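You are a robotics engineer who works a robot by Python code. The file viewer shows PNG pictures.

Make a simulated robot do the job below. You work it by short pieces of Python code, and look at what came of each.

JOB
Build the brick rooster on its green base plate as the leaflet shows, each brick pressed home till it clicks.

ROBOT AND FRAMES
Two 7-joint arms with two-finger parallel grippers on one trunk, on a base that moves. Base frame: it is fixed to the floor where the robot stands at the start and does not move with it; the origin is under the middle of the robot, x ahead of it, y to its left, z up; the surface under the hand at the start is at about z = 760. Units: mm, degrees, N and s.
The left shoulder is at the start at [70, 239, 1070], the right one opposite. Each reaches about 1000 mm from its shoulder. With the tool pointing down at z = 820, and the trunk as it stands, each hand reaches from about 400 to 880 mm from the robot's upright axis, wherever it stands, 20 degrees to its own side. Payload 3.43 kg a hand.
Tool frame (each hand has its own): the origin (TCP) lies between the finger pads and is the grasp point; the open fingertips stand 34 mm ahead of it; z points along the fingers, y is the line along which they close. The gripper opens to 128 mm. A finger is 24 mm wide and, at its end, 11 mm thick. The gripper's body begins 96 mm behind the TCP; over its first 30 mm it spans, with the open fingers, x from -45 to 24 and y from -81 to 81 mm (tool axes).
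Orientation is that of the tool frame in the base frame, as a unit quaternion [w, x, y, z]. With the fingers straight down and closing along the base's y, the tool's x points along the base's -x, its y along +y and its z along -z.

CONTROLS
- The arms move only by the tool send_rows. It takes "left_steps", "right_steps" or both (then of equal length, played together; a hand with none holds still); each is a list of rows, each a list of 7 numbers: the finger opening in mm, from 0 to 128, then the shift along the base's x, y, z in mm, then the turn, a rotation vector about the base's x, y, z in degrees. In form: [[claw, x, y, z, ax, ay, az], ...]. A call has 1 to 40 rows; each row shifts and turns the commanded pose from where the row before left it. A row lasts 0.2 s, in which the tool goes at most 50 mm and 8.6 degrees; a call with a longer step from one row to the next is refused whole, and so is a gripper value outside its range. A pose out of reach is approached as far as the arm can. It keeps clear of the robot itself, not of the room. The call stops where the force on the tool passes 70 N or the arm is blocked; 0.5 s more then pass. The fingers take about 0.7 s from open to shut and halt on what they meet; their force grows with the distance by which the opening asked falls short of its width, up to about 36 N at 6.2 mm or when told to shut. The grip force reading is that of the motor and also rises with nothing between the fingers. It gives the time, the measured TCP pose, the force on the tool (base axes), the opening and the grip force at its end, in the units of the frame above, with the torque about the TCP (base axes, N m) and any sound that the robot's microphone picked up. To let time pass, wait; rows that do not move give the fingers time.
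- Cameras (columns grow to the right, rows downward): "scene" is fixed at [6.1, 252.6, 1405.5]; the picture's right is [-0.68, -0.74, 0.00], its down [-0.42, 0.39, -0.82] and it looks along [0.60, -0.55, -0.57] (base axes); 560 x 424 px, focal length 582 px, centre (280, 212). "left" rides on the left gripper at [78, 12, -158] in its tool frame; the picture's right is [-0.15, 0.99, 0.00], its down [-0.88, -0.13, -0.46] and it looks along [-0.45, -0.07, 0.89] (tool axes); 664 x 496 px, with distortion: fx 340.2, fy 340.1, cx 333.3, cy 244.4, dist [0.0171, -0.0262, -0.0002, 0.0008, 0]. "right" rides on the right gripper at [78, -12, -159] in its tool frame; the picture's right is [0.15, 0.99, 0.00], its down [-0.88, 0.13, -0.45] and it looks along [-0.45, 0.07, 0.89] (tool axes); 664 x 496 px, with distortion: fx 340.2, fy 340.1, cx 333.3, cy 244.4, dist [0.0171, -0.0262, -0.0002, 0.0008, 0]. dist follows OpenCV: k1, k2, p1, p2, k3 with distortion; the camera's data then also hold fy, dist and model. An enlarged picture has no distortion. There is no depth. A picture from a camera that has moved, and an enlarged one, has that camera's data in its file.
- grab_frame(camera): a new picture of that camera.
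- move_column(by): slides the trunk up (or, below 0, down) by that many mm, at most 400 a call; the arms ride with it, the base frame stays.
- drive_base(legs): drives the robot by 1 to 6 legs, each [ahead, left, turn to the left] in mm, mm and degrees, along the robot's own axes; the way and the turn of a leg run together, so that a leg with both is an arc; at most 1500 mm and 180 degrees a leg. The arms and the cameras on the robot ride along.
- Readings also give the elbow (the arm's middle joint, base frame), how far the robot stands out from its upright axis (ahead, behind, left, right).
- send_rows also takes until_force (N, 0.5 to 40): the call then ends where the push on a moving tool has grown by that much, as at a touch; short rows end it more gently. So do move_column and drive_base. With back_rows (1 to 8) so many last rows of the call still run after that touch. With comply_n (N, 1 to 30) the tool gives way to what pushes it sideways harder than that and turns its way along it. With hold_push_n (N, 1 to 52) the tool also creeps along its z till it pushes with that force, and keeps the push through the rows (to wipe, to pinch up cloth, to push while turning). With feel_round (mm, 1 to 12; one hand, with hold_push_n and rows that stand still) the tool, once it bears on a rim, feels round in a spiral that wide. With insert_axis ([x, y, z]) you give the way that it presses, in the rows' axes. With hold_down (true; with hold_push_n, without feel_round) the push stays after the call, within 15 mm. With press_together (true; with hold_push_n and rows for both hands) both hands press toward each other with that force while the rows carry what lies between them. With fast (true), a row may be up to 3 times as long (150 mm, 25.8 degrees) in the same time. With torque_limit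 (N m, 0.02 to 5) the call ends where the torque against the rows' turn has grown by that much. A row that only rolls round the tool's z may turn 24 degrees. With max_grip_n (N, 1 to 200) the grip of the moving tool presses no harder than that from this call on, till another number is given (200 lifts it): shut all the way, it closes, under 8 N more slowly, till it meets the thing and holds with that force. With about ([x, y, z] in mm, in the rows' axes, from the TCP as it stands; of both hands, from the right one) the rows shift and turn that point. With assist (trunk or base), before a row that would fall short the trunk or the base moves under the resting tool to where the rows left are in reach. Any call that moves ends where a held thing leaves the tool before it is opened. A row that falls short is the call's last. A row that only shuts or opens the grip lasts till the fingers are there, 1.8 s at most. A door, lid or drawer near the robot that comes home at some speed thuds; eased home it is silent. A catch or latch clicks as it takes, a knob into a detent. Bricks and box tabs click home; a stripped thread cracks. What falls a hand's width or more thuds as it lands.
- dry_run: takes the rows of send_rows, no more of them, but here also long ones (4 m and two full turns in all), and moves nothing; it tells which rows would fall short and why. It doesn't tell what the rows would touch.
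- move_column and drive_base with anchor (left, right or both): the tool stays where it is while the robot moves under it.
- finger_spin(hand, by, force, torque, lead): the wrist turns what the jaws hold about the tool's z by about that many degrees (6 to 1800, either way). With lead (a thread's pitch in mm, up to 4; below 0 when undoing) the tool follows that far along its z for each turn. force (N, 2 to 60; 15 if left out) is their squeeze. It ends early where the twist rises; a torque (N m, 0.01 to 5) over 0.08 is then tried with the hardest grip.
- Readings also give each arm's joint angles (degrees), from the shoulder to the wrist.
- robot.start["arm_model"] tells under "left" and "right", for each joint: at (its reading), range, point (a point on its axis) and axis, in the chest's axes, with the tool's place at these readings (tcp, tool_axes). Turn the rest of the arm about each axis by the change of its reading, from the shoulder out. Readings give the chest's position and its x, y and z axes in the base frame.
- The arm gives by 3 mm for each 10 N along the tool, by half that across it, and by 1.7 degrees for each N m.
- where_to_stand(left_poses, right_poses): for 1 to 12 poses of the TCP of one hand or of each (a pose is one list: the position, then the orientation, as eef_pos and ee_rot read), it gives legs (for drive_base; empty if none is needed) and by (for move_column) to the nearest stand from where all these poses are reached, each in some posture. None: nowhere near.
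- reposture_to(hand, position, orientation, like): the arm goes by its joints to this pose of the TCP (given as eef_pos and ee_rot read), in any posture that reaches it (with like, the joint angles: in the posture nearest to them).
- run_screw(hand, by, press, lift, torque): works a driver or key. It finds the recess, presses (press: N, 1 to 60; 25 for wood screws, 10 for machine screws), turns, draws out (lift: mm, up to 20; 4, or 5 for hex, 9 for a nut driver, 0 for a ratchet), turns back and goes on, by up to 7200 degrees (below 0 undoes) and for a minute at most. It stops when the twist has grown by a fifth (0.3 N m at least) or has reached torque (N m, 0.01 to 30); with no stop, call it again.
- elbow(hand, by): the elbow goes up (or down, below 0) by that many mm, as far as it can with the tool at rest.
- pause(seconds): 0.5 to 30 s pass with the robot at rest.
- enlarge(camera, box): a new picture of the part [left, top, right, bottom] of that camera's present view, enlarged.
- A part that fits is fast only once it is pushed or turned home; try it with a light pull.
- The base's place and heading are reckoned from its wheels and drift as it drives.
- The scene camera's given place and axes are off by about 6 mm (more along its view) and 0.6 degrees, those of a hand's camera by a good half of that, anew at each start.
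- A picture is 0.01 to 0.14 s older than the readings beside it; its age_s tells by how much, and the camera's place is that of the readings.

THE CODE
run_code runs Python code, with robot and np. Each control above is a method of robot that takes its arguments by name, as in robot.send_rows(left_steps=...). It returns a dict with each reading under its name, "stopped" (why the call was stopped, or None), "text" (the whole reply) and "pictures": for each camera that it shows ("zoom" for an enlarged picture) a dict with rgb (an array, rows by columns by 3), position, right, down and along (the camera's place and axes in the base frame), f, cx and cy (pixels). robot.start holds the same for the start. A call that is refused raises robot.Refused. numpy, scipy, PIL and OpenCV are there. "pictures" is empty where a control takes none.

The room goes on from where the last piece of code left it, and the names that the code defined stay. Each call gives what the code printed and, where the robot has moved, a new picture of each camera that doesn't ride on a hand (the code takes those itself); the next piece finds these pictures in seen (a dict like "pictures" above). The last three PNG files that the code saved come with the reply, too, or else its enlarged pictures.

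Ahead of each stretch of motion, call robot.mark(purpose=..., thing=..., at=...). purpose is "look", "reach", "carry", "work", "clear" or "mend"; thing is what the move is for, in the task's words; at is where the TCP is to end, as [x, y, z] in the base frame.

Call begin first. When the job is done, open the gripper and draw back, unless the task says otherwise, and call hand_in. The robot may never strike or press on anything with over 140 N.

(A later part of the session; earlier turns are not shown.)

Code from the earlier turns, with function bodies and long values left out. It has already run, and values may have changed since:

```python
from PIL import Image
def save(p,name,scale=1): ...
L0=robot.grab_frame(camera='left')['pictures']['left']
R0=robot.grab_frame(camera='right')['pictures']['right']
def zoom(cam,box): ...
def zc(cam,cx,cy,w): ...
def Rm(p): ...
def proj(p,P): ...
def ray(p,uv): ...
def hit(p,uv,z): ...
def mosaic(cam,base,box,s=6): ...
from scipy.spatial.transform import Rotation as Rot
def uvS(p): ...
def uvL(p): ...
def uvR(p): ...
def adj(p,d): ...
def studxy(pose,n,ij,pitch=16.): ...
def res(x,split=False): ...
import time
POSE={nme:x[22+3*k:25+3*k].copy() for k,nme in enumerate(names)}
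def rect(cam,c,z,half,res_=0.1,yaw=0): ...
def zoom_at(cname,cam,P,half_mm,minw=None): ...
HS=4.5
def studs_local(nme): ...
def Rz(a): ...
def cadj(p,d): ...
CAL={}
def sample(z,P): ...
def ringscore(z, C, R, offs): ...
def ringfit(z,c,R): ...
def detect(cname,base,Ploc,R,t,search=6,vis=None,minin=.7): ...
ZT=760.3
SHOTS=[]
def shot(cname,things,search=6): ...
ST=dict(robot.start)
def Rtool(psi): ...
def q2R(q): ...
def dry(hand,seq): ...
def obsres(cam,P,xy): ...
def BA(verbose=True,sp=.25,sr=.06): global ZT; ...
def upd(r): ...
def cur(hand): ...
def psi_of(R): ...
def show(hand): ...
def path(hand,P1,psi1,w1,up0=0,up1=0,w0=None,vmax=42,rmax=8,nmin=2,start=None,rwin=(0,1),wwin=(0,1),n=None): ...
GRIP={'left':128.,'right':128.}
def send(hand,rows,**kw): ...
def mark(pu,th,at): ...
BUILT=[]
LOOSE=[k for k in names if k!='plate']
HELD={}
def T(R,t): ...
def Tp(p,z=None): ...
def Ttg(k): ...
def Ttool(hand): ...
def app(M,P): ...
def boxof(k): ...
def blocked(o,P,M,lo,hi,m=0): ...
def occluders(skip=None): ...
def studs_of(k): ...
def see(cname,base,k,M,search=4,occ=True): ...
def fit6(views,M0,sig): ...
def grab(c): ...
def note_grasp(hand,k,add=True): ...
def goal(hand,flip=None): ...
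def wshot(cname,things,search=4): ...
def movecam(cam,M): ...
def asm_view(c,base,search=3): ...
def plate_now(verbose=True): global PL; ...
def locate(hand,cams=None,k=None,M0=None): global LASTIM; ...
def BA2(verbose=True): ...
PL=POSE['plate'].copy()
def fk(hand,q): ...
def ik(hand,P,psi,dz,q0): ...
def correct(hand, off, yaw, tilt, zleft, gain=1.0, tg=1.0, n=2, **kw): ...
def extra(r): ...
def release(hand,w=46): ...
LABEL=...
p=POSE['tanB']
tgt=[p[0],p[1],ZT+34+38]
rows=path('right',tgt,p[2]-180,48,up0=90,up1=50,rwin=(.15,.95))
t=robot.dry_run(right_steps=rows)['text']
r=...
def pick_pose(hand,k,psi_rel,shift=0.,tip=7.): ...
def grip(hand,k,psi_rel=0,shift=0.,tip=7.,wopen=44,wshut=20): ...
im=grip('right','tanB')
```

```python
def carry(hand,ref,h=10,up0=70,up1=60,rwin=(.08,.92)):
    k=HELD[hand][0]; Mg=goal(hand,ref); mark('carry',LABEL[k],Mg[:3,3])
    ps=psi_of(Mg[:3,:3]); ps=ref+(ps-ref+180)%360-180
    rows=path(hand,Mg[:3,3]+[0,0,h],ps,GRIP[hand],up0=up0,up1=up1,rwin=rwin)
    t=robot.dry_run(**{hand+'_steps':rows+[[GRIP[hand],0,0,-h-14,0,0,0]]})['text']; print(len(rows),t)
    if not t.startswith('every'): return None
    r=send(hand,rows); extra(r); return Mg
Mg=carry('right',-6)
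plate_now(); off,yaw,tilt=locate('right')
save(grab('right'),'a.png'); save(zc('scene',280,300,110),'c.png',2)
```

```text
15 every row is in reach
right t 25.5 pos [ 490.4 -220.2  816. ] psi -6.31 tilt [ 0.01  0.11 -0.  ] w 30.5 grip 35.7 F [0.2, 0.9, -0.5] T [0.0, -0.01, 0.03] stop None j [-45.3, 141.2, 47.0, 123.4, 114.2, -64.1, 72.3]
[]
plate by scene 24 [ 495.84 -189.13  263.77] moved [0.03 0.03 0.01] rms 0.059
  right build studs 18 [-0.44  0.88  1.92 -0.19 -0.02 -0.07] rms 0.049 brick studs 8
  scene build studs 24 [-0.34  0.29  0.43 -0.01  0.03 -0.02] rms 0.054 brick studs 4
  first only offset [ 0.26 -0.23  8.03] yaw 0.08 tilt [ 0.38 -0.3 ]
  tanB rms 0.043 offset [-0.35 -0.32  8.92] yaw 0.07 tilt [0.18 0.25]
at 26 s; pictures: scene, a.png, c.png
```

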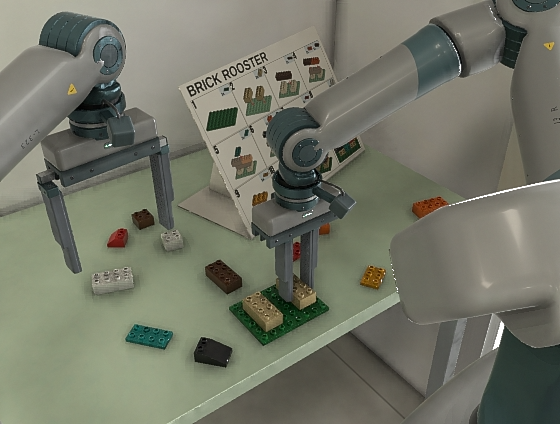

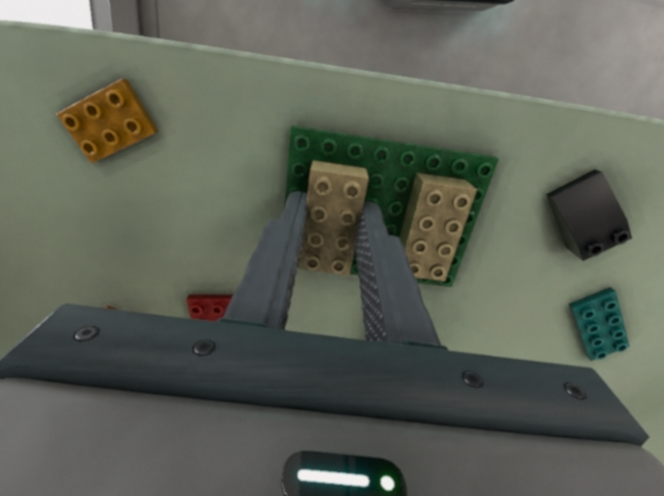

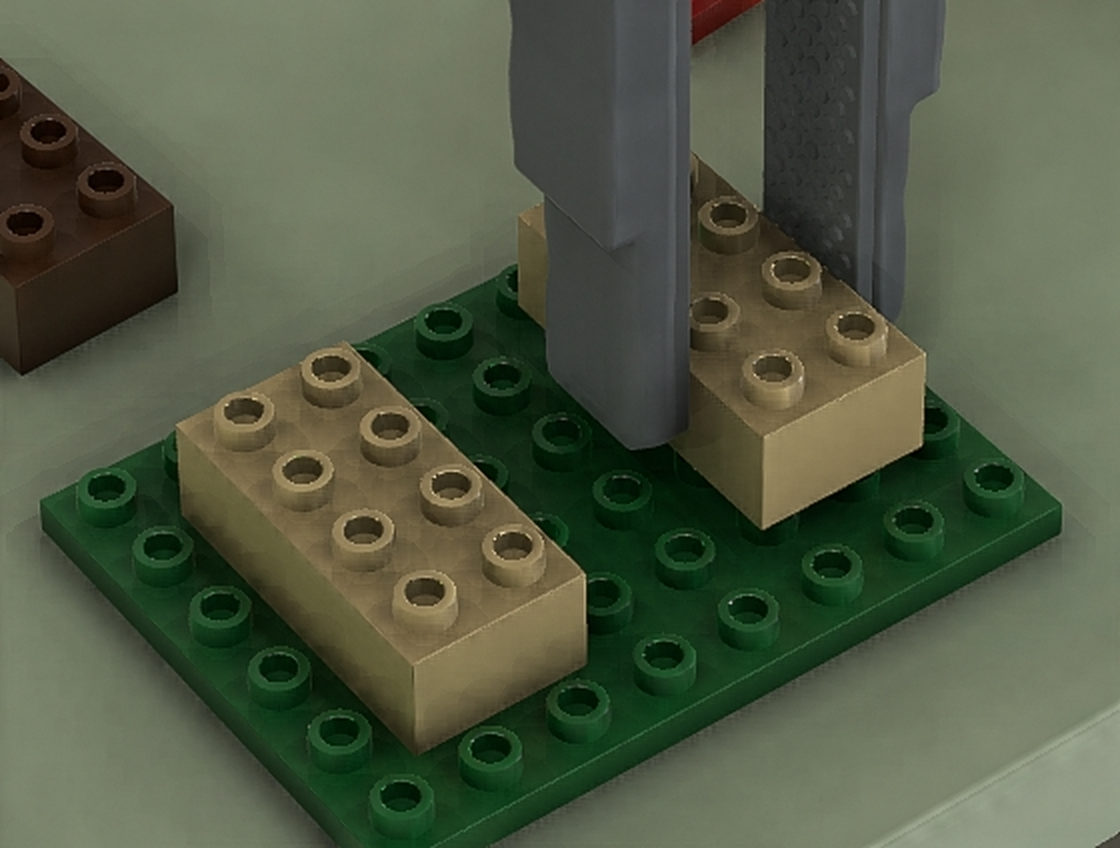

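```python
def touch(hand,off,yaw,tilt,tg=0.):
    k,G=HELD[hand]; mark('work',LABEL[k],goal(hand)[:3,3])
    r=np.array([-tilt[0]*tg,-tilt[1]*tg,-yaw]); lever=cur(hand)[1]@G[:3,3]
    d=np.array([-off[0],-off[1],0])-np.cross(np.radians(r),lever); d[2]=-max(0,min(3,off[2]-6.5))
    left=off[2]+d[2]-0.5; n=int(np.ceil(left/2.2))
    rows=[[GRIP[hand],*map(float,d),*map(float,r)]]+[[GRIP[hand],0,0,float(-left/n),0,0,0]]*n
    r=send(hand,rows,until_force=4); extra(r); plate_now(); return locate(hand)
def press(hand,F=30,n=6):
    r=send(hand,[[GRIP[hand],0,0,0,0,0,0]]*n,hold_push_n=F); extra(r); SINK[hand]=.4*F; plate_now(); return locate(hand),('click' in r['text'])
SINK={'left':0,'right':0}
off,yaw,tilt=touch('right',off*[.5,1,1],yaw,tilt)
if np.hypot(*off[:2])<.6 and off[2]<4.0:
    (off,yaw,tilt),ck=press('right')
save(zc('scene',280,300,110),'c.png',2)
```

```text
right t 27.2 pos [ 491.2 -220.1  810.9] psi -6.19 tilt [-0.1   0.23 -0.  ] w 30.5 grip 36.8 F [-0.9, -0.7, 0.6] T [-0.01, -0.04, 0.01] stop stopped in row 4 (right hand): the force on the tool changed by as much as was asked; the commanded pose now lies on the row's line, as far along as the tool got j [-45.7, 141.4, 46.6, 123.5, 113.5, -63.5, 72.5]
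["stopped in row 4 (right hand): the force on the tool changed by as much as was asked; the commanded pose now lies on the row's line, as far along as the tool got"]
plate by scene 23 [ 496.23 -189.47  263.79] moved [ 0.39 -0.34  0.01] rms 0.053
  right build studs 18 [-1.14  1.38  1.77 -0.21  0.04 -0.06] rms 0.039 brick studs 8
  scene build studs 23 [-0.3   0.26  0.39 -0.01  0.04 -0.01] rms 0.046 brick studs 4
  first only offset [0.55 0.11 2.39] yaw 0.12 tilt [ 0.49 -0.35]
  tanB rms 0.045 offset [-0.03 -0.05  3.27] yaw 0.11 tilt [0.12 0.18]
right t 28.5 pos [ 490.5 -220.4  807.5] psi -6.19 tilt [-0.22  0.13 -0.  ] w 30.5 grip 35.5 F [-1.7, -2.8, 28.1] T [-0.06, 0.19, -0.02] stop None j [-46.2, 141.7, 46.2, 123.3, 113.0, -63.0, 72.6]
['heard: click']
plate by scene 24 [ 496.29 -189.43  263.77] moved [ 0.07  0.04 -0.01] rms 0.053
  right build studs 19 [-1.14  0.16  1.1  -0.18  0.05 -0.07] rms 0.046 brick studs 8
  scene build studs 24 [-0.27  0.24  0.36  0.02  0.03 -0.  ] rms 0.049 brick studs 4
  first only offset [ 0.47  0.09 -0.83] yaw 0.07 tilt [ 0.2  -0.31]
  tanB rms 0.037 offset [ 0.01  0.01 -0.14] yaw 0.08 tilt [0.01 0.11]
at 29 s; pictures: scene, c.png
```

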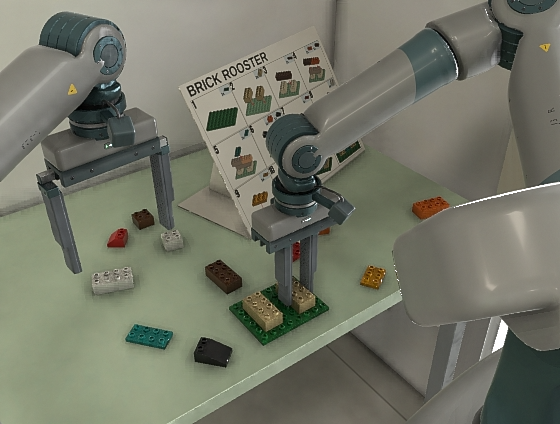

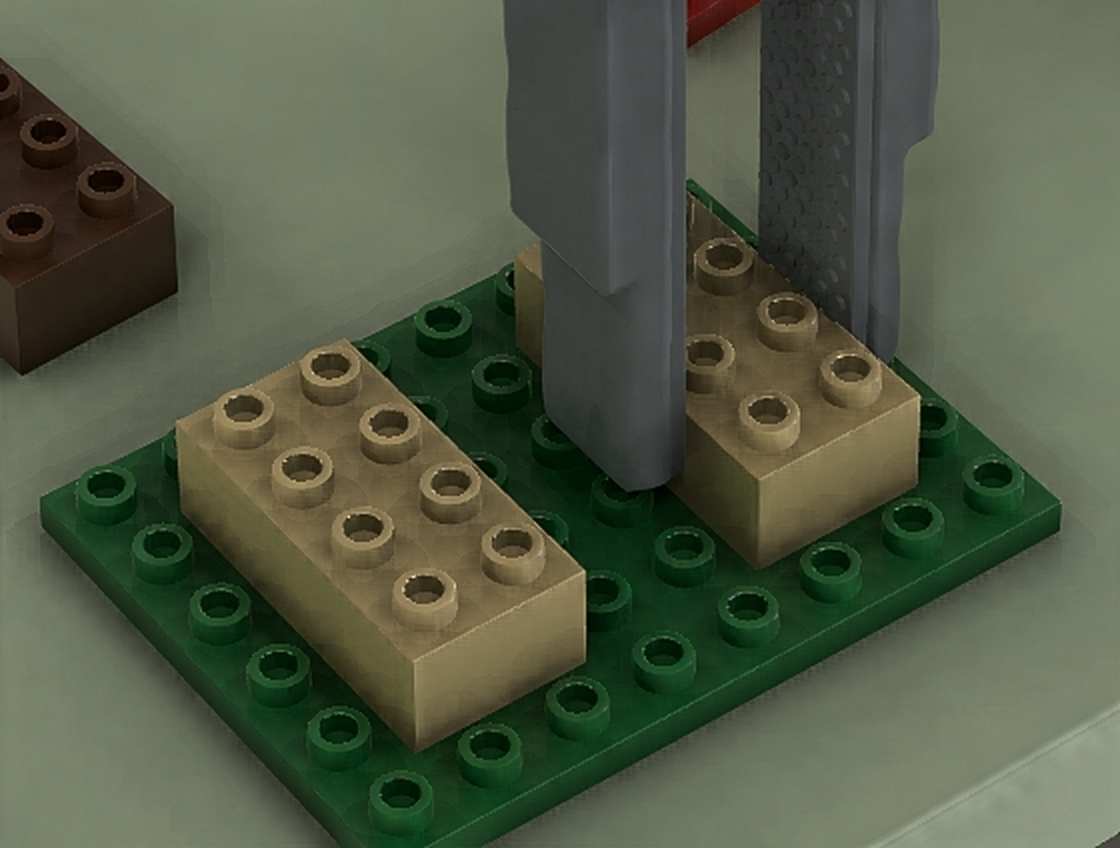

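```python
def reach(hand,k,psi,w=48,h=34,up0=90,up1=50,rwin=(.15,.95),shift=0.,wwin=(.3,.9),go=True):
    p=POSE[k]; c=app(Tp(p),[shift,0,0])[0]; tgt=[c[0],c[1],ZT+34+h]
    mark('reach',LABEL[k],[c[0],c[1],ZT+40])
    rows=path(hand,tgt,psi,w,up0=up0,up1=up1,rwin=rwin,wwin=wwin); rows[0][3]+=SINK[hand]
    t=robot.dry_run(**{hand+'_steps':rows+[[w,0,0,-h,0,0,0]]})['text']; print(len(rows),t)
    if not go: return rows
    if not t.startswith('every'): return False
    r=send(hand,rows); extra(r); SINK[hand]=0; return True
def check_build():
    plate_now()
    base=grab('scene'); cam=cadj(base,CAL['scene'])
    for k in BUILT:
        M0=Tp(PL)@Ttg(k); Pl,xy,im=see('scene',base,k,M0,3)
        if len(Pl)>=2: print('  ',k,len(Pl),'height error',fit6([(cam,Pl,xy)],M0,[.02,.02,3,.02,.02,.02])[1][2].round(2))
release('right')
if reach('right','br26',POSE['br26'][2]-180):
    check_build(); save(grab('right'),'a.png')
    print(pick_pose('right','br26',0,tip=5))
```

```text
right t 29.9 pos [ 492.5 -222.4  808. ] psi -6.19 tilt [-0.22  0.13 -0.  ] w 46.5 grip 0.0 F [-0.3, 0.3, 0.2] T [0.01, -0.03, 0.01] stop None j [-45.9, 141.7, 46.1, 123.4, 113.2, -63.0, 72.5]
[]
16 every row is in reach
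right t 33.4 pos [ 425.9 -523.1  827.2] psi 78.07 tilt [ 0.12  0.39 -0.  ] w 47.4 grip 0.1 F [0.8, 0.5, 0.4] T [0.02, -0.02, 0.0] stop None j [-29.3, 95.9, 42.5, 116.5, 100.6, -99.4, -47.1]
[]
plate by scene 34 [ 497.89 -190.03  263.7 ] moved [ 1.6  -0.6  -0.07] rms 0.042
   tanA 8 height error 0.03
   tanB 8 height error -0.03
pick br26 12 [-0.07  0.67  0.65 -0.06 -0.    0.01] 0.018
(array([ 427.70891191, -522.81079602,  799.41120732]), np.float64(77.89015716319244))
at 33 s; pictures: scene, a.png
```

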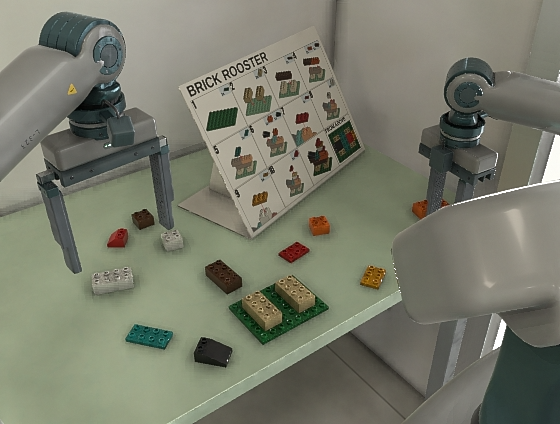

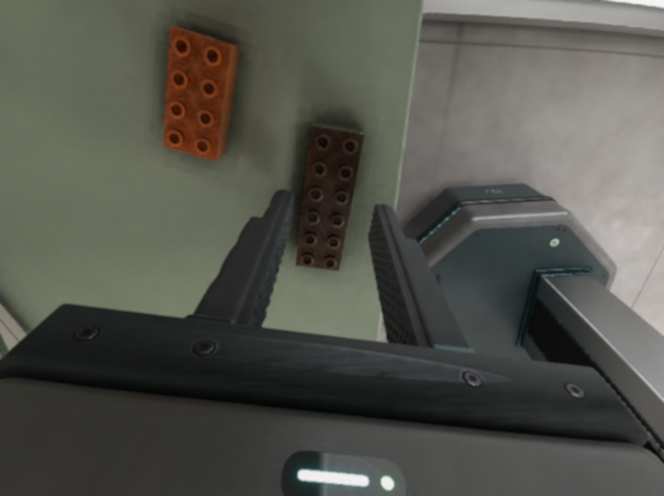

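```python
im=grip('right','br26',tip=5)
if 29<ST['right_width']<33:
    Mg=carry('right',84,up0=80,up1=50)
    if Mg is not None:
        plate_now(); off,yaw,tilt=locate('right')
save(grab('right'),'a.png'); save(zc('scene',280,295,110),'c.png',2)
```

```text
pick br26 12 [-0.07  0.67  0.69 -0.08 -0.01  0.01] 0.019
right t 34.8 pos [ 428.3 -521.9  799.4] psi 77.50 tilt [-0.04 -0.32  0.  ] w 30.4 grip 35.9 F [-0.4, 0.1, -0.7] T [0.0, -0.01, -0.02] stop None j [-30.8, 94.8, 40.4, 117.9, 97.7, -96.1, -46.3]
[]
grasp br26 12 [-2.04  1.72  0.67  0.45 -0.17 -0.61] 0.046
 free [-2.06  1.46  1.33  0.07 -0.33 -0.6 ]
 in tool [ 0.23  2.72 38.3 ]
13 every row is in reach
right t 37.9 pos [ 499.5 -187.4  837.1] psi 83.52 tilt [ 0.26  0.23 -0.  ] w 30.4 grip 36.1 F [0.0, 0.2, -1.6] T [-0.01, 0.0, 0.01] stop None j [-49.2, 142.9, 55.8, 120.5, 115.2, -69.3, -14.7]
[]
plate by scene 19 [ 497.89 -190.05  263.68] moved [-0.01 -0.02 -0.02] rms 0.047
  right build studs 15 [-1.87  0.16  1.23  0.31  0.02  0.04] rms 0.049 brick studs 12
  scene build studs 19 [-0.24  0.18  0.29  0.    0.02  0.  ] rms 0.046 brick studs 6
  first only offset [ 0.73  0.59 11.77] yaw -0.22 tilt [0.01 0.43]
  br26 rms 0.085 offset [ 0.77  0.27 12.41] yaw -0.23 tilt [-0.01  0.28]
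at 38 s; pictures: scene, a.png, c.png
```

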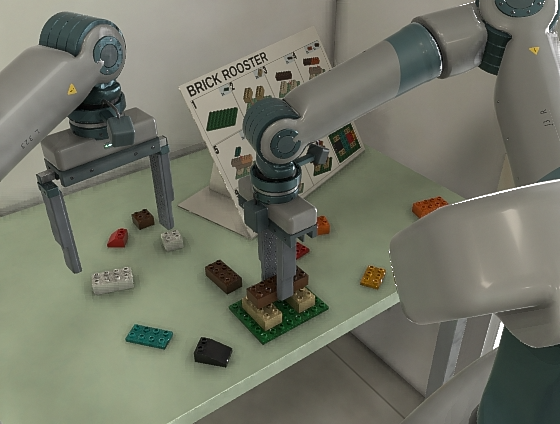

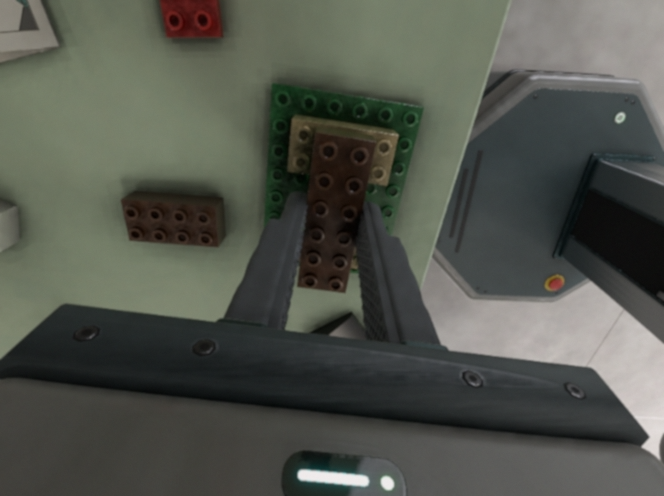

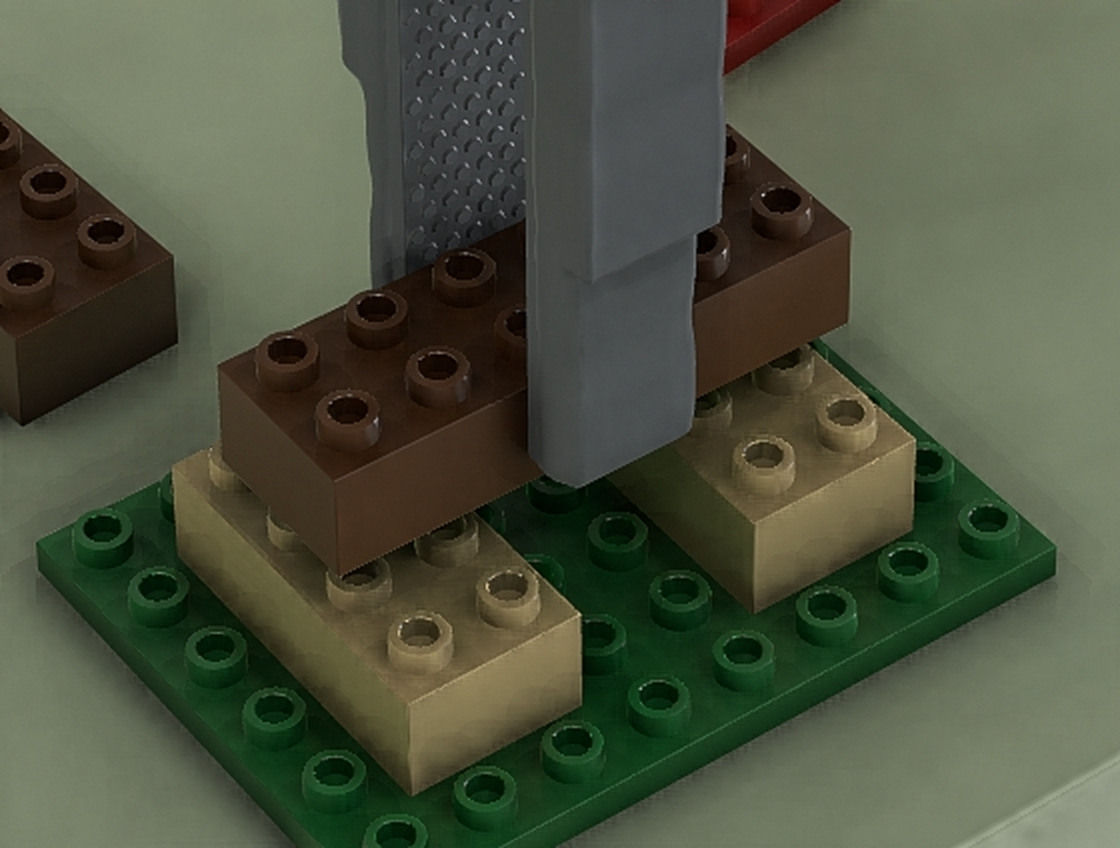

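```python
def Tcam(p):
    U,_,Vt=np.linalg.svd(Rm(p)); return T((U@Vt).T,p['position'])
MOUNT={h:np.linalg.inv(T(q2R(robot.start[h+'_ee_rot']),robot.start[h+'_eef_pos']))@Tcam(p) for h,p in(('left',L0),('right',R0))}
def sync(hand):
    M=Tcam(grab(hand))@np.linalg.inv(MOUNT[hand]); q=Rot.from_matrix(M[:3,:3]).as_quat()
    d=M[:3,3]-ST[hand+'_eef_pos']
    if np.abs(d).max()>.3: print('  settled by',d.round(2))
    ST[hand+'_eef_pos']=M[:3,3].round(2).tolist(); ST[hand+'_ee_rot']=[q[3],q[0],q[1],q[2]]
def send(hand,rows,**kw):
    r=upd(robot.send_rows(**{hand+'_steps':rows},**kw)); GRIP[hand]=rows[-1][0]; time.sleep(.3); sync(hand); show(hand); return r
sync('right'); off,yaw,tilt=locate('right')
off,yaw,tilt=touch('right',off,yaw,tilt)
if np.hypot(*off[:2])<.6 and off[2]<4.0:
    (off,yaw,tilt),ck=press('right')
save(zc('scene',280,295,110),'c.png',2)
```

```text
settled by [-2.14  0.39  0.32]
  right build studs 15 [-1.88  0.16  1.24  0.3  -0.01  0.03] rms 0.049 brick studs 12
  scene build studs 19 [-0.25  0.18  0.3   0.    0.02 -0.  ] rms 0.047 brick studs 6
  first only offset [ 0.83  0.56 11.82] yaw -0.21 tilt [-0.05  0.28]
  br26 rms 0.079 offset [ 0.82  0.28 12.39] yaw -0.22 tilt [-0.05  0.26]
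  settled by [-1.82  1.06 -1.06]
right t 39.5 pos [ 498.08 -188.84  828.14] psi 84.24 tilt [ 0.09  0.01 -0.  ] w 30.4 grip 35.9 F [0.1, -0.5, 0.1] T [0.02, 0.01, 0.02] stop stopped in row 6 (right hand): the force on the tool changed by as much as was asked; the commanded pose now lies on the row's line, as far along as the tool got j [-49.6, 143.0, 55.1, 121.0, 114.0, -68.5, -14.5]
["stopped in row 6 (right hand): the force on the tool changed by as much as was asked; the commanded pose now lies on the row's line, as far along as the tool got"]
plate by scene 18 [ 497.87 -190.05  263.68] moved [-0.02  0.   -0.  ] rms 0.048
  right build studs 14 [-1.17 -0.38  0.09 -0.06  0.06  0.07] rms 0.041 brick studs 12
  scene build studs 18 [-0.23  0.19  0.3  -0.    0.02 -0.  ] rms 0.043 brick studs 6
  first only offset [ 1.1  -1.11  3.94] yaw 0.26 tilt [ 0.01 -0.08]
  br26 rms 0.035 offset [ 1.1  -1.26  4.26] yaw 0.25 tilt [-0.07 -0.06]
at 40 s; pictures: scene, c.png
```

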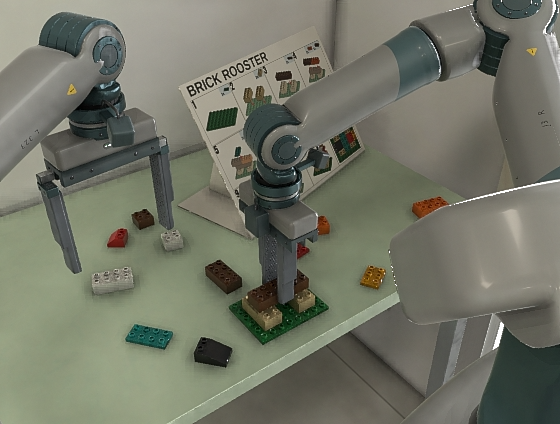

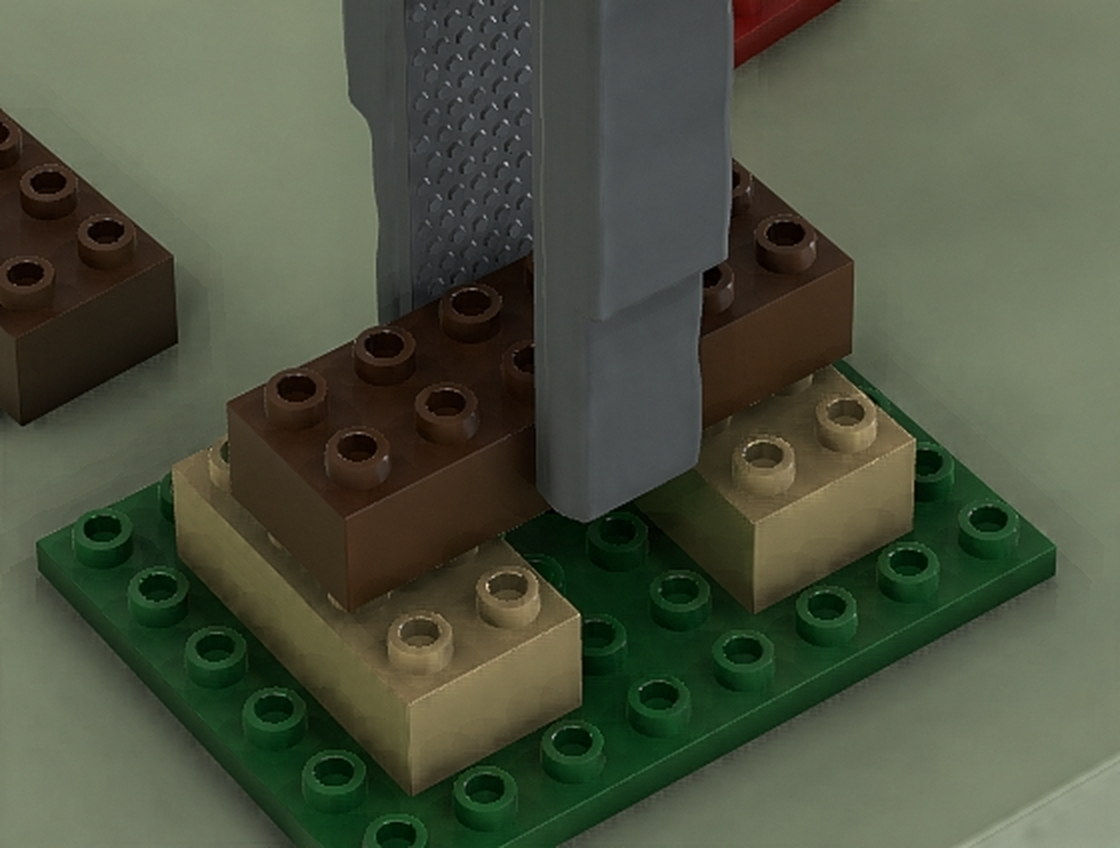

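```python
def nudge(hand,off,yaw):
    g=GRIP[hand]
    r=send(hand,[[g,float(-off[0]),float(-off[1]),.3,0,0,float(-yaw)],[g,0,0,0,0,0,0],[g,0,0,-1.5,0,0,0],[g,0,0,-1.5,0,0,0],[g,0,0,-1,0,0,0]],until_force=4); extra(r); plate_now(); return locate(hand)
off,yaw,tilt=nudge('right',off,yaw)
if np.hypot(*off[:2])<.6 and off[2]<4.0:
    (off,yaw,tilt),ck=press('right')
save(zc('scene',280,295,110),'c.png',2)
```

```text
settled by [-2.05  1.03 -0.02]
right t 41.3 pos [ 496.35 -187.17  827.98] psi 84.22 tilt [ 0.04  0.07 -0.  ] w 30.4 grip 35.8 F [0.4, 0.0, 0.2] T [-0.04, -0.02, -0.01] stop stopped in row 5 (right hand): the force on the tool changed by as much as was asked; the commanded pose now lies on the row's line, as far along as the tool got j [-49.6, 143.2, 55.0, 121.2, 113.9, -68.3, -14.2]
["stopped in row 5 (right hand): the force on the tool changed by as much as was asked; the commanded pose now lies on the row's line, as far along as the tool got"]
plate by scene 18 [ 497.84 -189.93  263.92] moved [-0.03  0.11  0.23] rms 0.041
  right build studs 15 [-1.92 -0.2   0.64  0.31  0.09  0.04] rms 0.054 brick studs 12
  scene build studs 18 [-0.24  0.21  0.31  0.01  0.    0.01] rms 0.041 brick studs 6
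  first only offset [0.05 0.29 3.05] yaw 0.03 tilt [-0.45  0.05]
  br26 rms 0.092 offset [0.05 0.03 3.61] yaw 0.02 tilt [-0.43 -0.02]
  settled by [-1.38  0.36 -1.56]
right t 42.6 pos [ 497.42 -188.04  824.64] psi 84.26 tilt [-0.06 -0.12 -0.  ] w 30.4 grip 36.5 F [-2.7, -4.5, 30.0] T [-0.14, 0.21, -0.02] stop None j [-50.0, 143.5, 54.6, 121.1, 113.4, -67.8, -14.1]
['heard: click']
plate by scene 18 [ 497.82 -189.88  263.93] moved [-0.02  0.06  0.01] rms 0.03
  right build studs 15 [-0.69 -1.13  0.67  0.34  0.    0.04] rms 0.050 brick studs 12
  scene build studs 18 [-0.18  0.16  0.24  0.   -0.01  0.01] rms 0.036 brick studs 6
  first only offset [ 0.07  0.29 -0.39] yaw 0.04 tilt [-0.47 -0.1 ]
  br26 rms 0.085 offset [0.07 0.01 0.21] yaw 0.03 tilt [-0.44 -0.16]
at 43 s; pictures: scene, c.png
```

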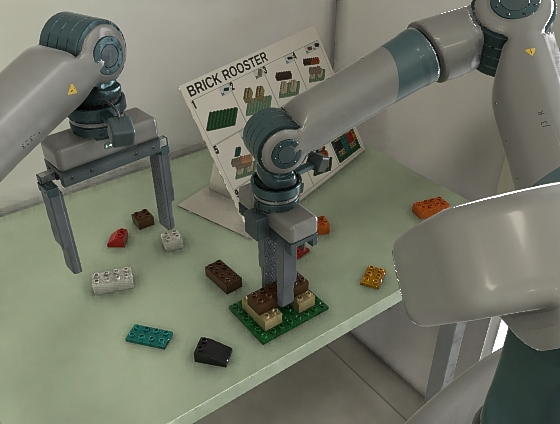

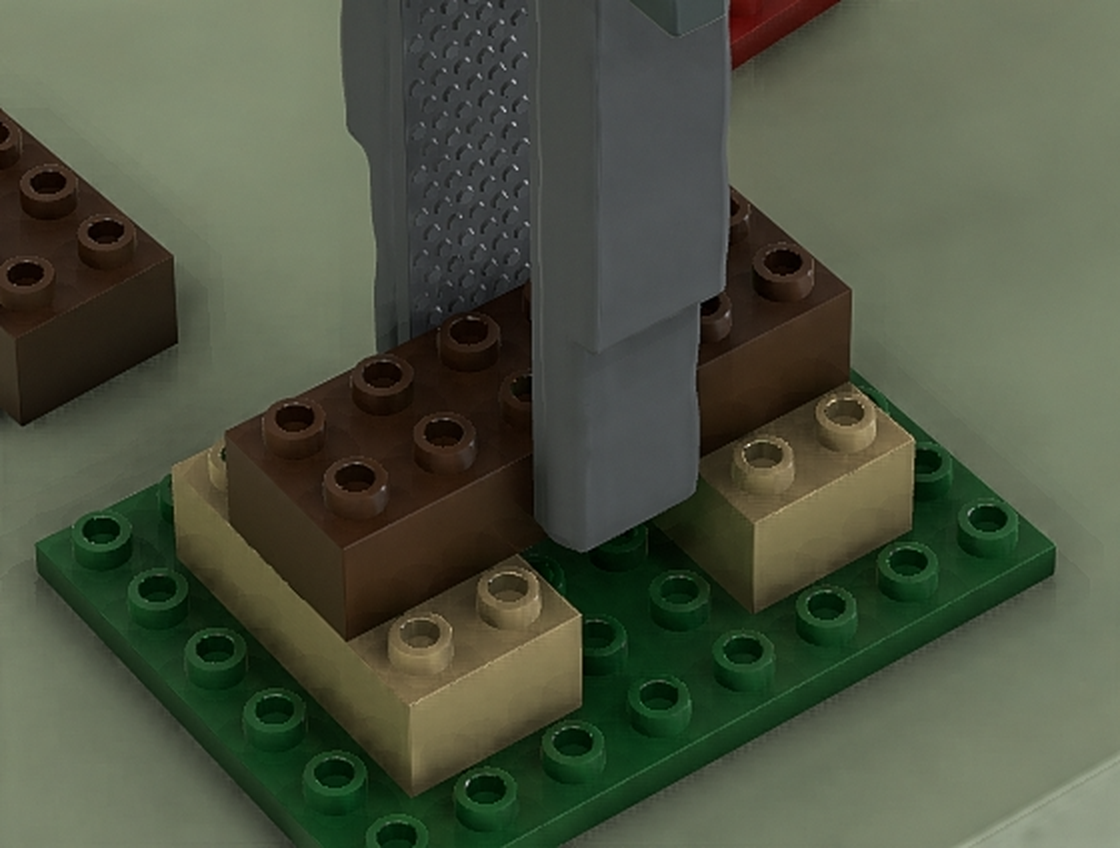

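```python
sync('left')
seq=[(610,-168,830,-3),(610,-168,799,-3),(610,-168,870,-3),(501,-158,880,84),(501,-158,830,84),(501,-158,900,84),(583,-6,850,123),(583,-6,794,123),(583,-6,880,123),(498,-190,900,84),(498,-190,845,84),(498,-190,900,84),(489,-55,850,35),(489,-55,797,35),(502,-150,900,84),(502,-150,848,84),(502,-150,930,84),(753,-160,860,72),(753,-160,799,72),(753,-160,900,72),(494,-222,930,84),(494,-222,875,84),(494,-222,950,84),(828,-90,860,47),(828,-90,797,47),(828,-90,900,47),(494,-222,960,84),(494,-222,900,84)]
dry('left',seq)
print(ST['left_elbow'],ST['right_elbow'])
```

```text
settled by [-1.64 -2.3   0.9 ]
left hand would fall short: row 1, 2, 3, 4, 5, 6, 7, 8, 9, 10, 11, 12, 13, 14, 15, 16, 17, 18, 19, 20, 21, 22, 23, 24, 25, 26, 27, 28 (row 1: the arm would meet the other arm; short by 15.0 mm and 0.0 degrees; the last pose is in reach with the trunk moved by -150.0 mm; with assist the robot looks for a place from which the rows are in reach)
[477.5, 295.5, 1082.2] [357.6, -473.5, 1179.7]
at 43 s; pictures: scene
```

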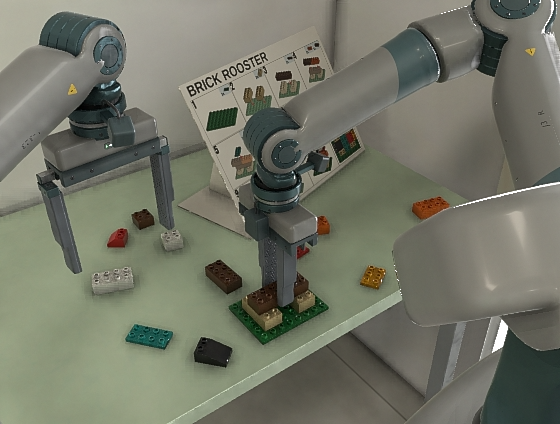

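```python
def seqrows(hand,seq,w=60):
    p,R=cur(hand); ps=psi_of(R); rows=[]
    for *P,psi in seq:
        rows.append([float(v) for v in [w,*(np.array(P)-p),0,0,psi-ps]]); p=np.array(P); ps=psi
    return rows
Z=[60,0,0,0,0,0,0]
for sq in(seq[:17],[(520,-120,930,84)]+seq[17:]):
    lr=[Z,Z]+seqrows('left',sq); rr=seqrows('right',[(497,-188,900,84),(497,-592,830,70)])+[Z]*len(sq)
    print(robot.dry_run(left_steps=lr,right_steps=rr)['text'])
print(MOUNT['left'].round(3),MOUNT['right'].round(3))
```

```text
every row is in reach
left hand would fall short: row 4, 5, 6, 7, 10, 11, 12, 13 (row 4: joint 2 at its end (1 is at the shoulder); short by 40.0 mm and 2.0 degrees; the last pose is in reach with the trunk moved by -150.0 mm; with assist the robot looks for a place from which the rows are in reach)
[[-1.44000e-01 -8.81000e-01 -4.51000e-01  7.64000e+01]
 [ 9.90000e-01 -1.28000e-01 -6.80000e-02  1.20140e+01]
 [ 2.00000e-03 -4.56000e-01  8.90000e-01 -1.57176e+02]
 [ 0.00000e+00  0.00000e+00  0.00000e+00  1.00000e+00]] [[ 1.45000e-01 -8.82000e-01 -4.48000e-01  7.81850e+01]
 [ 9.89000e-01  1.30000e-01  6.40000e-02 -1.11850e+01]
 [ 2.00000e-03 -4.53000e-01  8.92000e-01 -1.57779e+02]
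 [ 0.00000e+00  0.00000e+00  0.00000e+00  1.00000e+00]]
at 43 s; pictures: scene
```

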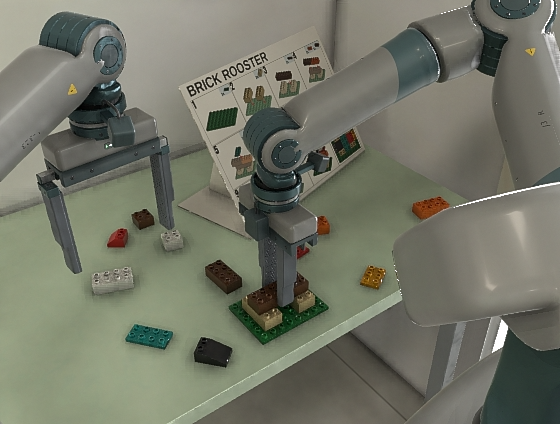

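```python
MOUNT['left'][:3,3]=[78,12,-158]; MOUNT['right'][:3,3]=[78,-12,-159]
def sync(hand):
    M=Tcam(grab(hand))@np.linalg.inv(MOUNT[hand]); q=Rot.from_matrix(M[:3,:3]).as_quat()
    ST[hand+'_eef_pos']=M[:3,3].round(2).tolist(); ST[hand+'_ee_rot']=[q[3],q[0],q[1],q[2]]
def both(lr,rr,dl=0,dr=0,go=True):
    lr=[[GRIP['left'],0,0,0,0,0,0]]*dl+lr; rr=[[GRIP['right'],0,0,0,0,0,0]]*dr+rr; n=max(len(lr),len(rr))
    lr=lr+[[lr[-1][0],0,0,0,0,0,0]]*(n-len(lr)); rr=rr+[[rr[-1][0],0,0,0,0,0,0]]*(n-len(rr))
    t=robot.dry_run(left_steps=lr,right_steps=rr)['text']; print(n,t)
    if not t.startswith('every') or not go: return False
    r=upd(robot.send_rows(left_steps=lr,right_steps=rr)); GRIP['left']=lr[-1][0]; GRIP['right']=rr[-1][0]; extra(r)
    for h in('left','right'): sync(h); show(h); SINK[h]=0
    return True
def reach_rows(hand,k,psi,w=48,h=34,up0=90,up1=50,rwin=(.15,.95),shift=0.,wwin=(.3,.9)):
    c=app(Tp(POSE[k]),[shift,0,0])[0]
    rows=path(hand,[c[0],c[1],ZT+34+h],psi,w,up0=up0,up1=up1,rwin=rwin,wwin=wwin); rows[0][3]+=SINK[hand]; return rows
release('right'); sync('left')
rr=reach_rows('right','or24',POSE['or24'][2]-180,up0=70,up1=40)
lr=reach_rows('left','br24',POSE['br24'][2],up0=0,up1=70,wwin=(0,.8))
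print(len(rr),len(lr))
mark('reach','orange 2x4 brick (right hand) and brown 2x4 brick (left hand)',[*POSE['br24'][:2],ZT+39])
if both(lr,rr,dl=max(6,len(rr)-len(lr))):
    check_build(); save(grab('left'),'a.png'); save(grab('right'),'b.png')
    print(pick_pose('left','br24',0,tip=5),pick_pose('right','or24',0,tip=5))
```

```text
right t 44.0 pos [ 498.44 -186.55  824.12] psi 84.18 tilt [ 0.08  0.05 -0.  ] w 46.6 grip 0.1 F [0.2, 0.0, 0.3] T [-0.01, -0.03, 0.0] stop None j [-49.7, 143.5, 54.5, 121.1, 113.7, -67.8, -14.3]
[]
14 8
14 every row is in reach
[]
left t 48.1 pos [ 611.07 -164.4   827.59] psi -2.78 tilt [-0.05  0.02 -0.  ] w 48.5 grip 0.0 F [-0.7, -0.2, -0.3] T [0.0, -0.02, 0.0] stop None j [101.4, -7.2, -90.7, 66.6, -78.9, 92.2, -108.8]
right t 48.1 pos [ 494.47 -591.12  826.21] psi 69.90 tilt [0.04 0.17 0.  ] w 47.5 grip 0.0 F [0.1, -0.4, -0.6] T [-0.01, 0.0, 0.01] stop None j [-36.3, 103.4, 41.2, 97.3, 100.9, -92.7, -53.8]
plate by scene 31 [ 499.61 -190.1   263.99] moved [ 1.78 -0.22  0.06] rms 0.045
   tanA 2 height error -0.0
   tanB 2 height error 0.01
   br26 12 height error 0.08
pick br24 8 [-0.26  0.32  0.29  0.13  0.04  0.33] 0.012
pick or24 8 [ 0.64  0.85  0.8   0.09 -0.   -0.09] 0.014
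(array([ 610.25633025, -167.0287682 ,  799.41120732]), np.float64(-2.391953399285491)) (array([ 497.50790372, -590.77355947,  799.41120732]), np.float64(70.16028107230343))
at 48 s; pictures: scene, a.png, b.png
```

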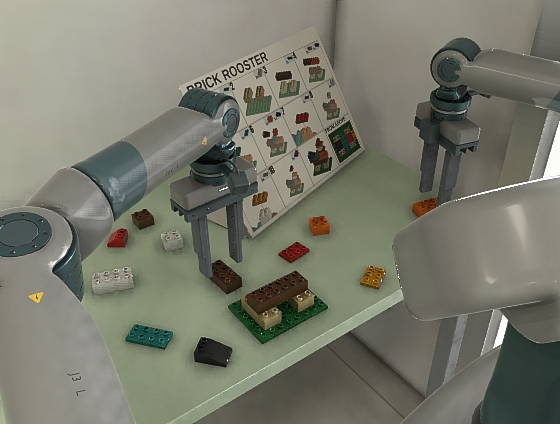

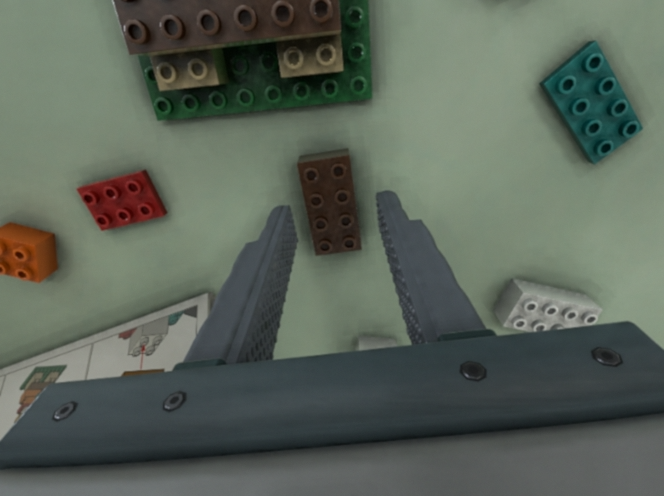

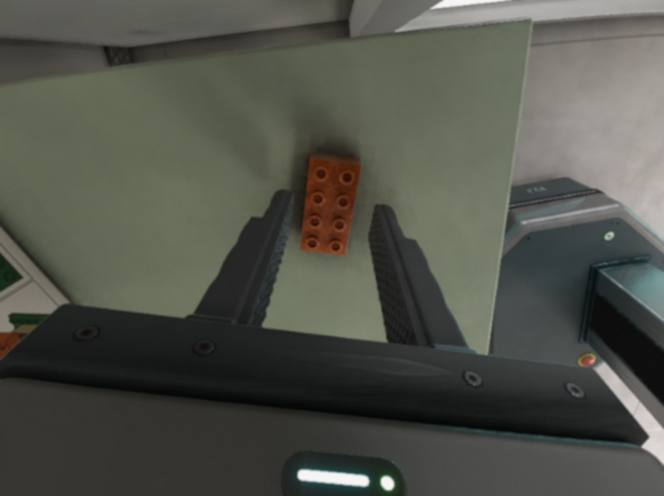

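```python
def tiltcheck(k,cams):
    views=[]
    for c in cams:
        base=grab(c); cam=cadj(base,CAL[c]); P,xy,_=asm_view(c,base)
        M,d,e=fit6([(cam,P,xy)],Tp(PL),[3,3,.3,.05,.05,.5] if c=='scene' else [3,3,2,.5,.5,1])
        Pl,xb,im=see(c,base,k,Tp(PL)@Ttg(k),4); views.append((movecam(cam,Tp(PL)@np.linalg.inv(M)),Pl,xb)); print(c,len(P),len(Pl),e.round(3))
    print(k,fit6(views,Tp(PL)@Ttg(k),[3,3,3,3,3,3])[1:])
tiltcheck('br26',['scene','left'])
def grip_rows(hand,k,shift=0.,tip=5.,wopen=44):
    tgt,psi=pick_pose(hand,k,0,shift,tip); return path(hand,tgt,psi,wopen,vmax=16)
lr=grip_rows('left','br24',-8); rr=grip_rows('right','or24',-8)
n=max(len(lr),len(rr)); lr+=[[44,0,0,0,0,0,0]]*(n-len(lr)); rr+=[[44,0,0,0,0,0,0]]*(n-len(rr))
if both(lr+[[20,0,0,0,0,0,0]],rr+[[20,0,0,0,0,0,0]]):
    Image.fromarray(note_grasp('left','br24')).save('a.png'); Image.fromarray(note_grasp('right','or24')).save('b.png')
```

```text
scene 31 12 0.034
left 22 6 0.059
br26 (array([-0.01722411,  0.03584849,  0.05731513, -0.06840414, -0.04203334,
        0.01652941]), np.float64(0.023262078530379808))
pick br24 8 [-0.26  0.32  0.29  0.12  0.03  0.33] 0.012
pick or24 8 [ 0.64  0.83  0.84  0.09  0.01 -0.09] 0.014
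3 every row is in reach
[]
left t 49.6 pos [ 603.84 -167.34  799.75] psi -2.34 tilt [0.19 0.07 0.  ] w 30.4 grip 36.0 F [-0.3, 0.6, -0.4] T [0.03, -0.03, -0.01] stop None j [100.5, -7.0, -93.1, 68.9, -78.8, 89.6, -106.6]
right t 49.6 pos [ 500.35 -583.92  799.85] psi 70.36 tilt [ 0.03 -0.01  0.  ] w 30.3 grip 36.1 F [-0.2, -0.1, 1.5] T [-0.04, 0.05, 0.02] stop None j [-38.6, 104.0, 40.1, 98.4, 100.5, -88.9, -53.1]
grasp br24 8 [ 0.42 -0.23 -0.22  0.08  0.17  0.21] 0.03
 free [ 0.64 -0.27 -0.69  0.31 -0.05  0.23]
 in tool [-7.1  -0.1  39.55]
grasp or24 8 [ 1.2  -0.73  0.17  0.19 -0.06 -0.55] 0.033
 free [ 1.2  -0.76  0.23  0.32 -0.07 -0.55]
 in tool [ 8.69 -0.69 39.27]
at 50 s; pictures: scene, a.png, b.png
```

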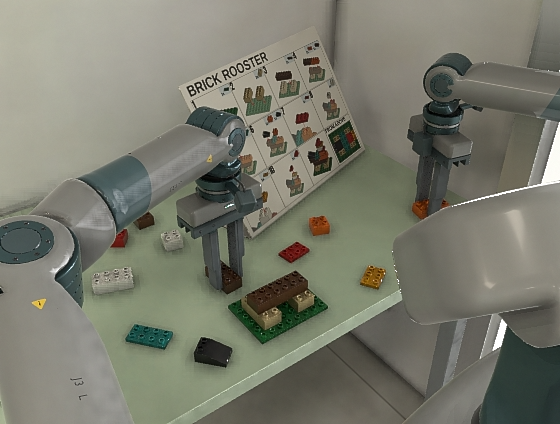

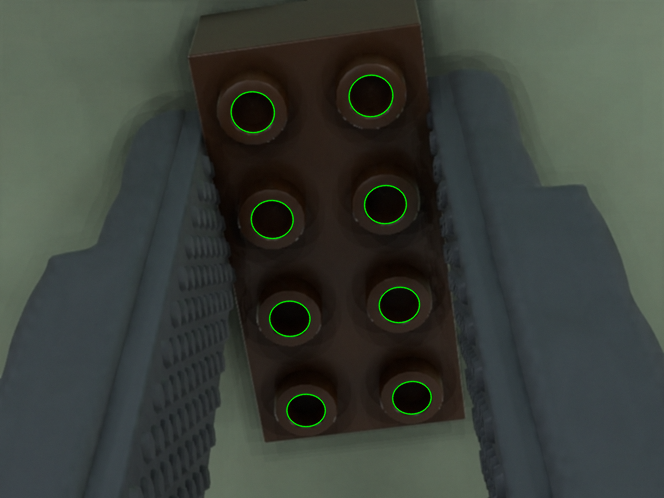

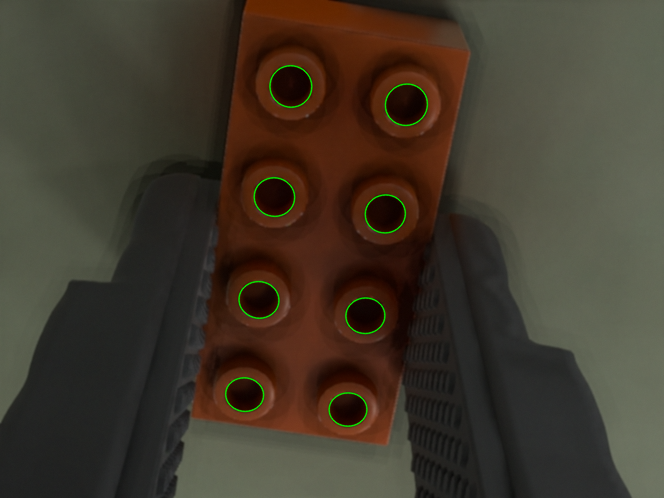

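```python
def boxpts(lo,hi,s=6):
    g=[np.linspace(lo[i],hi[i],max(2,int((hi[i]-lo[i])/s)+1)) for i in range(3)]
    return np.stack(np.meshgrid(*g),-1).reshape(-1,3)
def clearance(hand,rows,skip=(),first=0):
    p,R=cur(hand); p=p-[0,0,SINK[hand]]; out=[]
    obst=[(k,np.linalg.inv(Tp(PL)@Ttg(k))) for k in BUILT]+[('plate',np.linalg.inv(Tp(PL)))]+[(k,np.linalg.inv(Tp(POSE[k]))) for k in LOOSE]
    for r in rows:
        best=(999,'')
        for _ in range(3):
            p=p+np.array(r[1:4])/3; R=Rot.from_rotvec(np.radians(r[4:7])/3).as_matrix()@R; w=max(r[0],ST[hand+'_width'] if hand in HELD else 0)/2
            pts=[boxpts([-12,w,0],[12,w+11,34]),boxpts([-12,-w-11,0],[12,-w,34])]
            if hand in HELD: pts.append(app(HELD[hand][1],boxpts(*boxof(HELD[hand][0]))))
            W=app(T(R,p),np.concatenate(pts))
            for k,Mi in obst:
                if k in skip: continue
                lo,hi=boxof(k); q=app(Mi,W); d=np.linalg.norm(np.maximum(np.maximum(lo-q,q-hi-[0,0,HS]),0),axis=1).min()
                best=min(best,(round(float(d)),k))
        out.append(best)
    print('clear',out); return out
def carry(hand,ref,h=10,up0=70,up1=60,rwin=(.08,.92),go=True):
    k=HELD[hand][0]; Mg=goal(hand,ref)
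    ps=psi_of(Mg[:3,:3]); ps=ref+(ps-ref+180)%360-180
    rows=path(hand,Mg[:3,3]+[0,0,h],ps,GRIP[hand],up0=up0,up1=up1,rwin=rwin); c=clearance(hand,rows)
    if not go: return rows,Mg
    t=robot.dry_run(**{hand+'_steps':rows+[[GRIP[hand],0,0,-h-14,0,0,0]]})['text']; print(len(rows),t)
    if not t.startswith('every') or min(c)[0]<3: return None
    mark('carry',LABEL[k],Mg[:3,3]); r=send(hand,rows); extra(r); return Mg
Mg=carry('left',84,up0=110,up1=40)
if Mg is not None:
    plate_now(); off,yaw,tilt=locate('left')
    save(grab('left'),'a.png'); save(zc('scene',275,290,110),'c.png',2)
```

```text
clear [(27, 'plate'), (27, 'plate'), (26, 'plate'), (27, 'plate'), (33, 'plate'), (39, 'tanA'), (42, 'tanA'), (40, 'br26'), (38, 'br26'), (37, 'br26'), (36, 'br26'), (30, 'br26'), (22, 'br26'), (13, 'br26'), (7, 'br26'), (5, 'br26')]
16 every row is in reach
left t 53.1 pos [ 500.32 -165.05  855.75] psi 84.08 tilt [ 0.22 -0.16  0.  ] w 30.4 grip 36.2 F [0.0, 0.1, -0.2] T [0.01, 0.0, 0.05] stop None j [112.5, -4.5, -96.1, 87.7, -67.5, 83.6, -6.1]
[]
plate by scene 23 [ 499.6  -190.13  263.98] moved [-0.   -0.03 -0.02] rms 0.038
  left build studs 29 [ 0.19 -1.56  1.47 -0.2   0.22  0.25] rms 0.055 brick studs 8
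  scene build studs 23 [-0.16  0.17  0.23 -0.01  0.01 -0.01] rms 0.030 brick studs 5
  first only offset [-1.82  2.15  9.33] yaw -0.28 tilt [ 0.48 -0.17]
  br24 rms 0.041 offset [-1.81  2.03  9.55] yaw -0.31 tilt [ 0.39 -0.2 ]
at 53 s; pictures: scene, a.png, c.png
```

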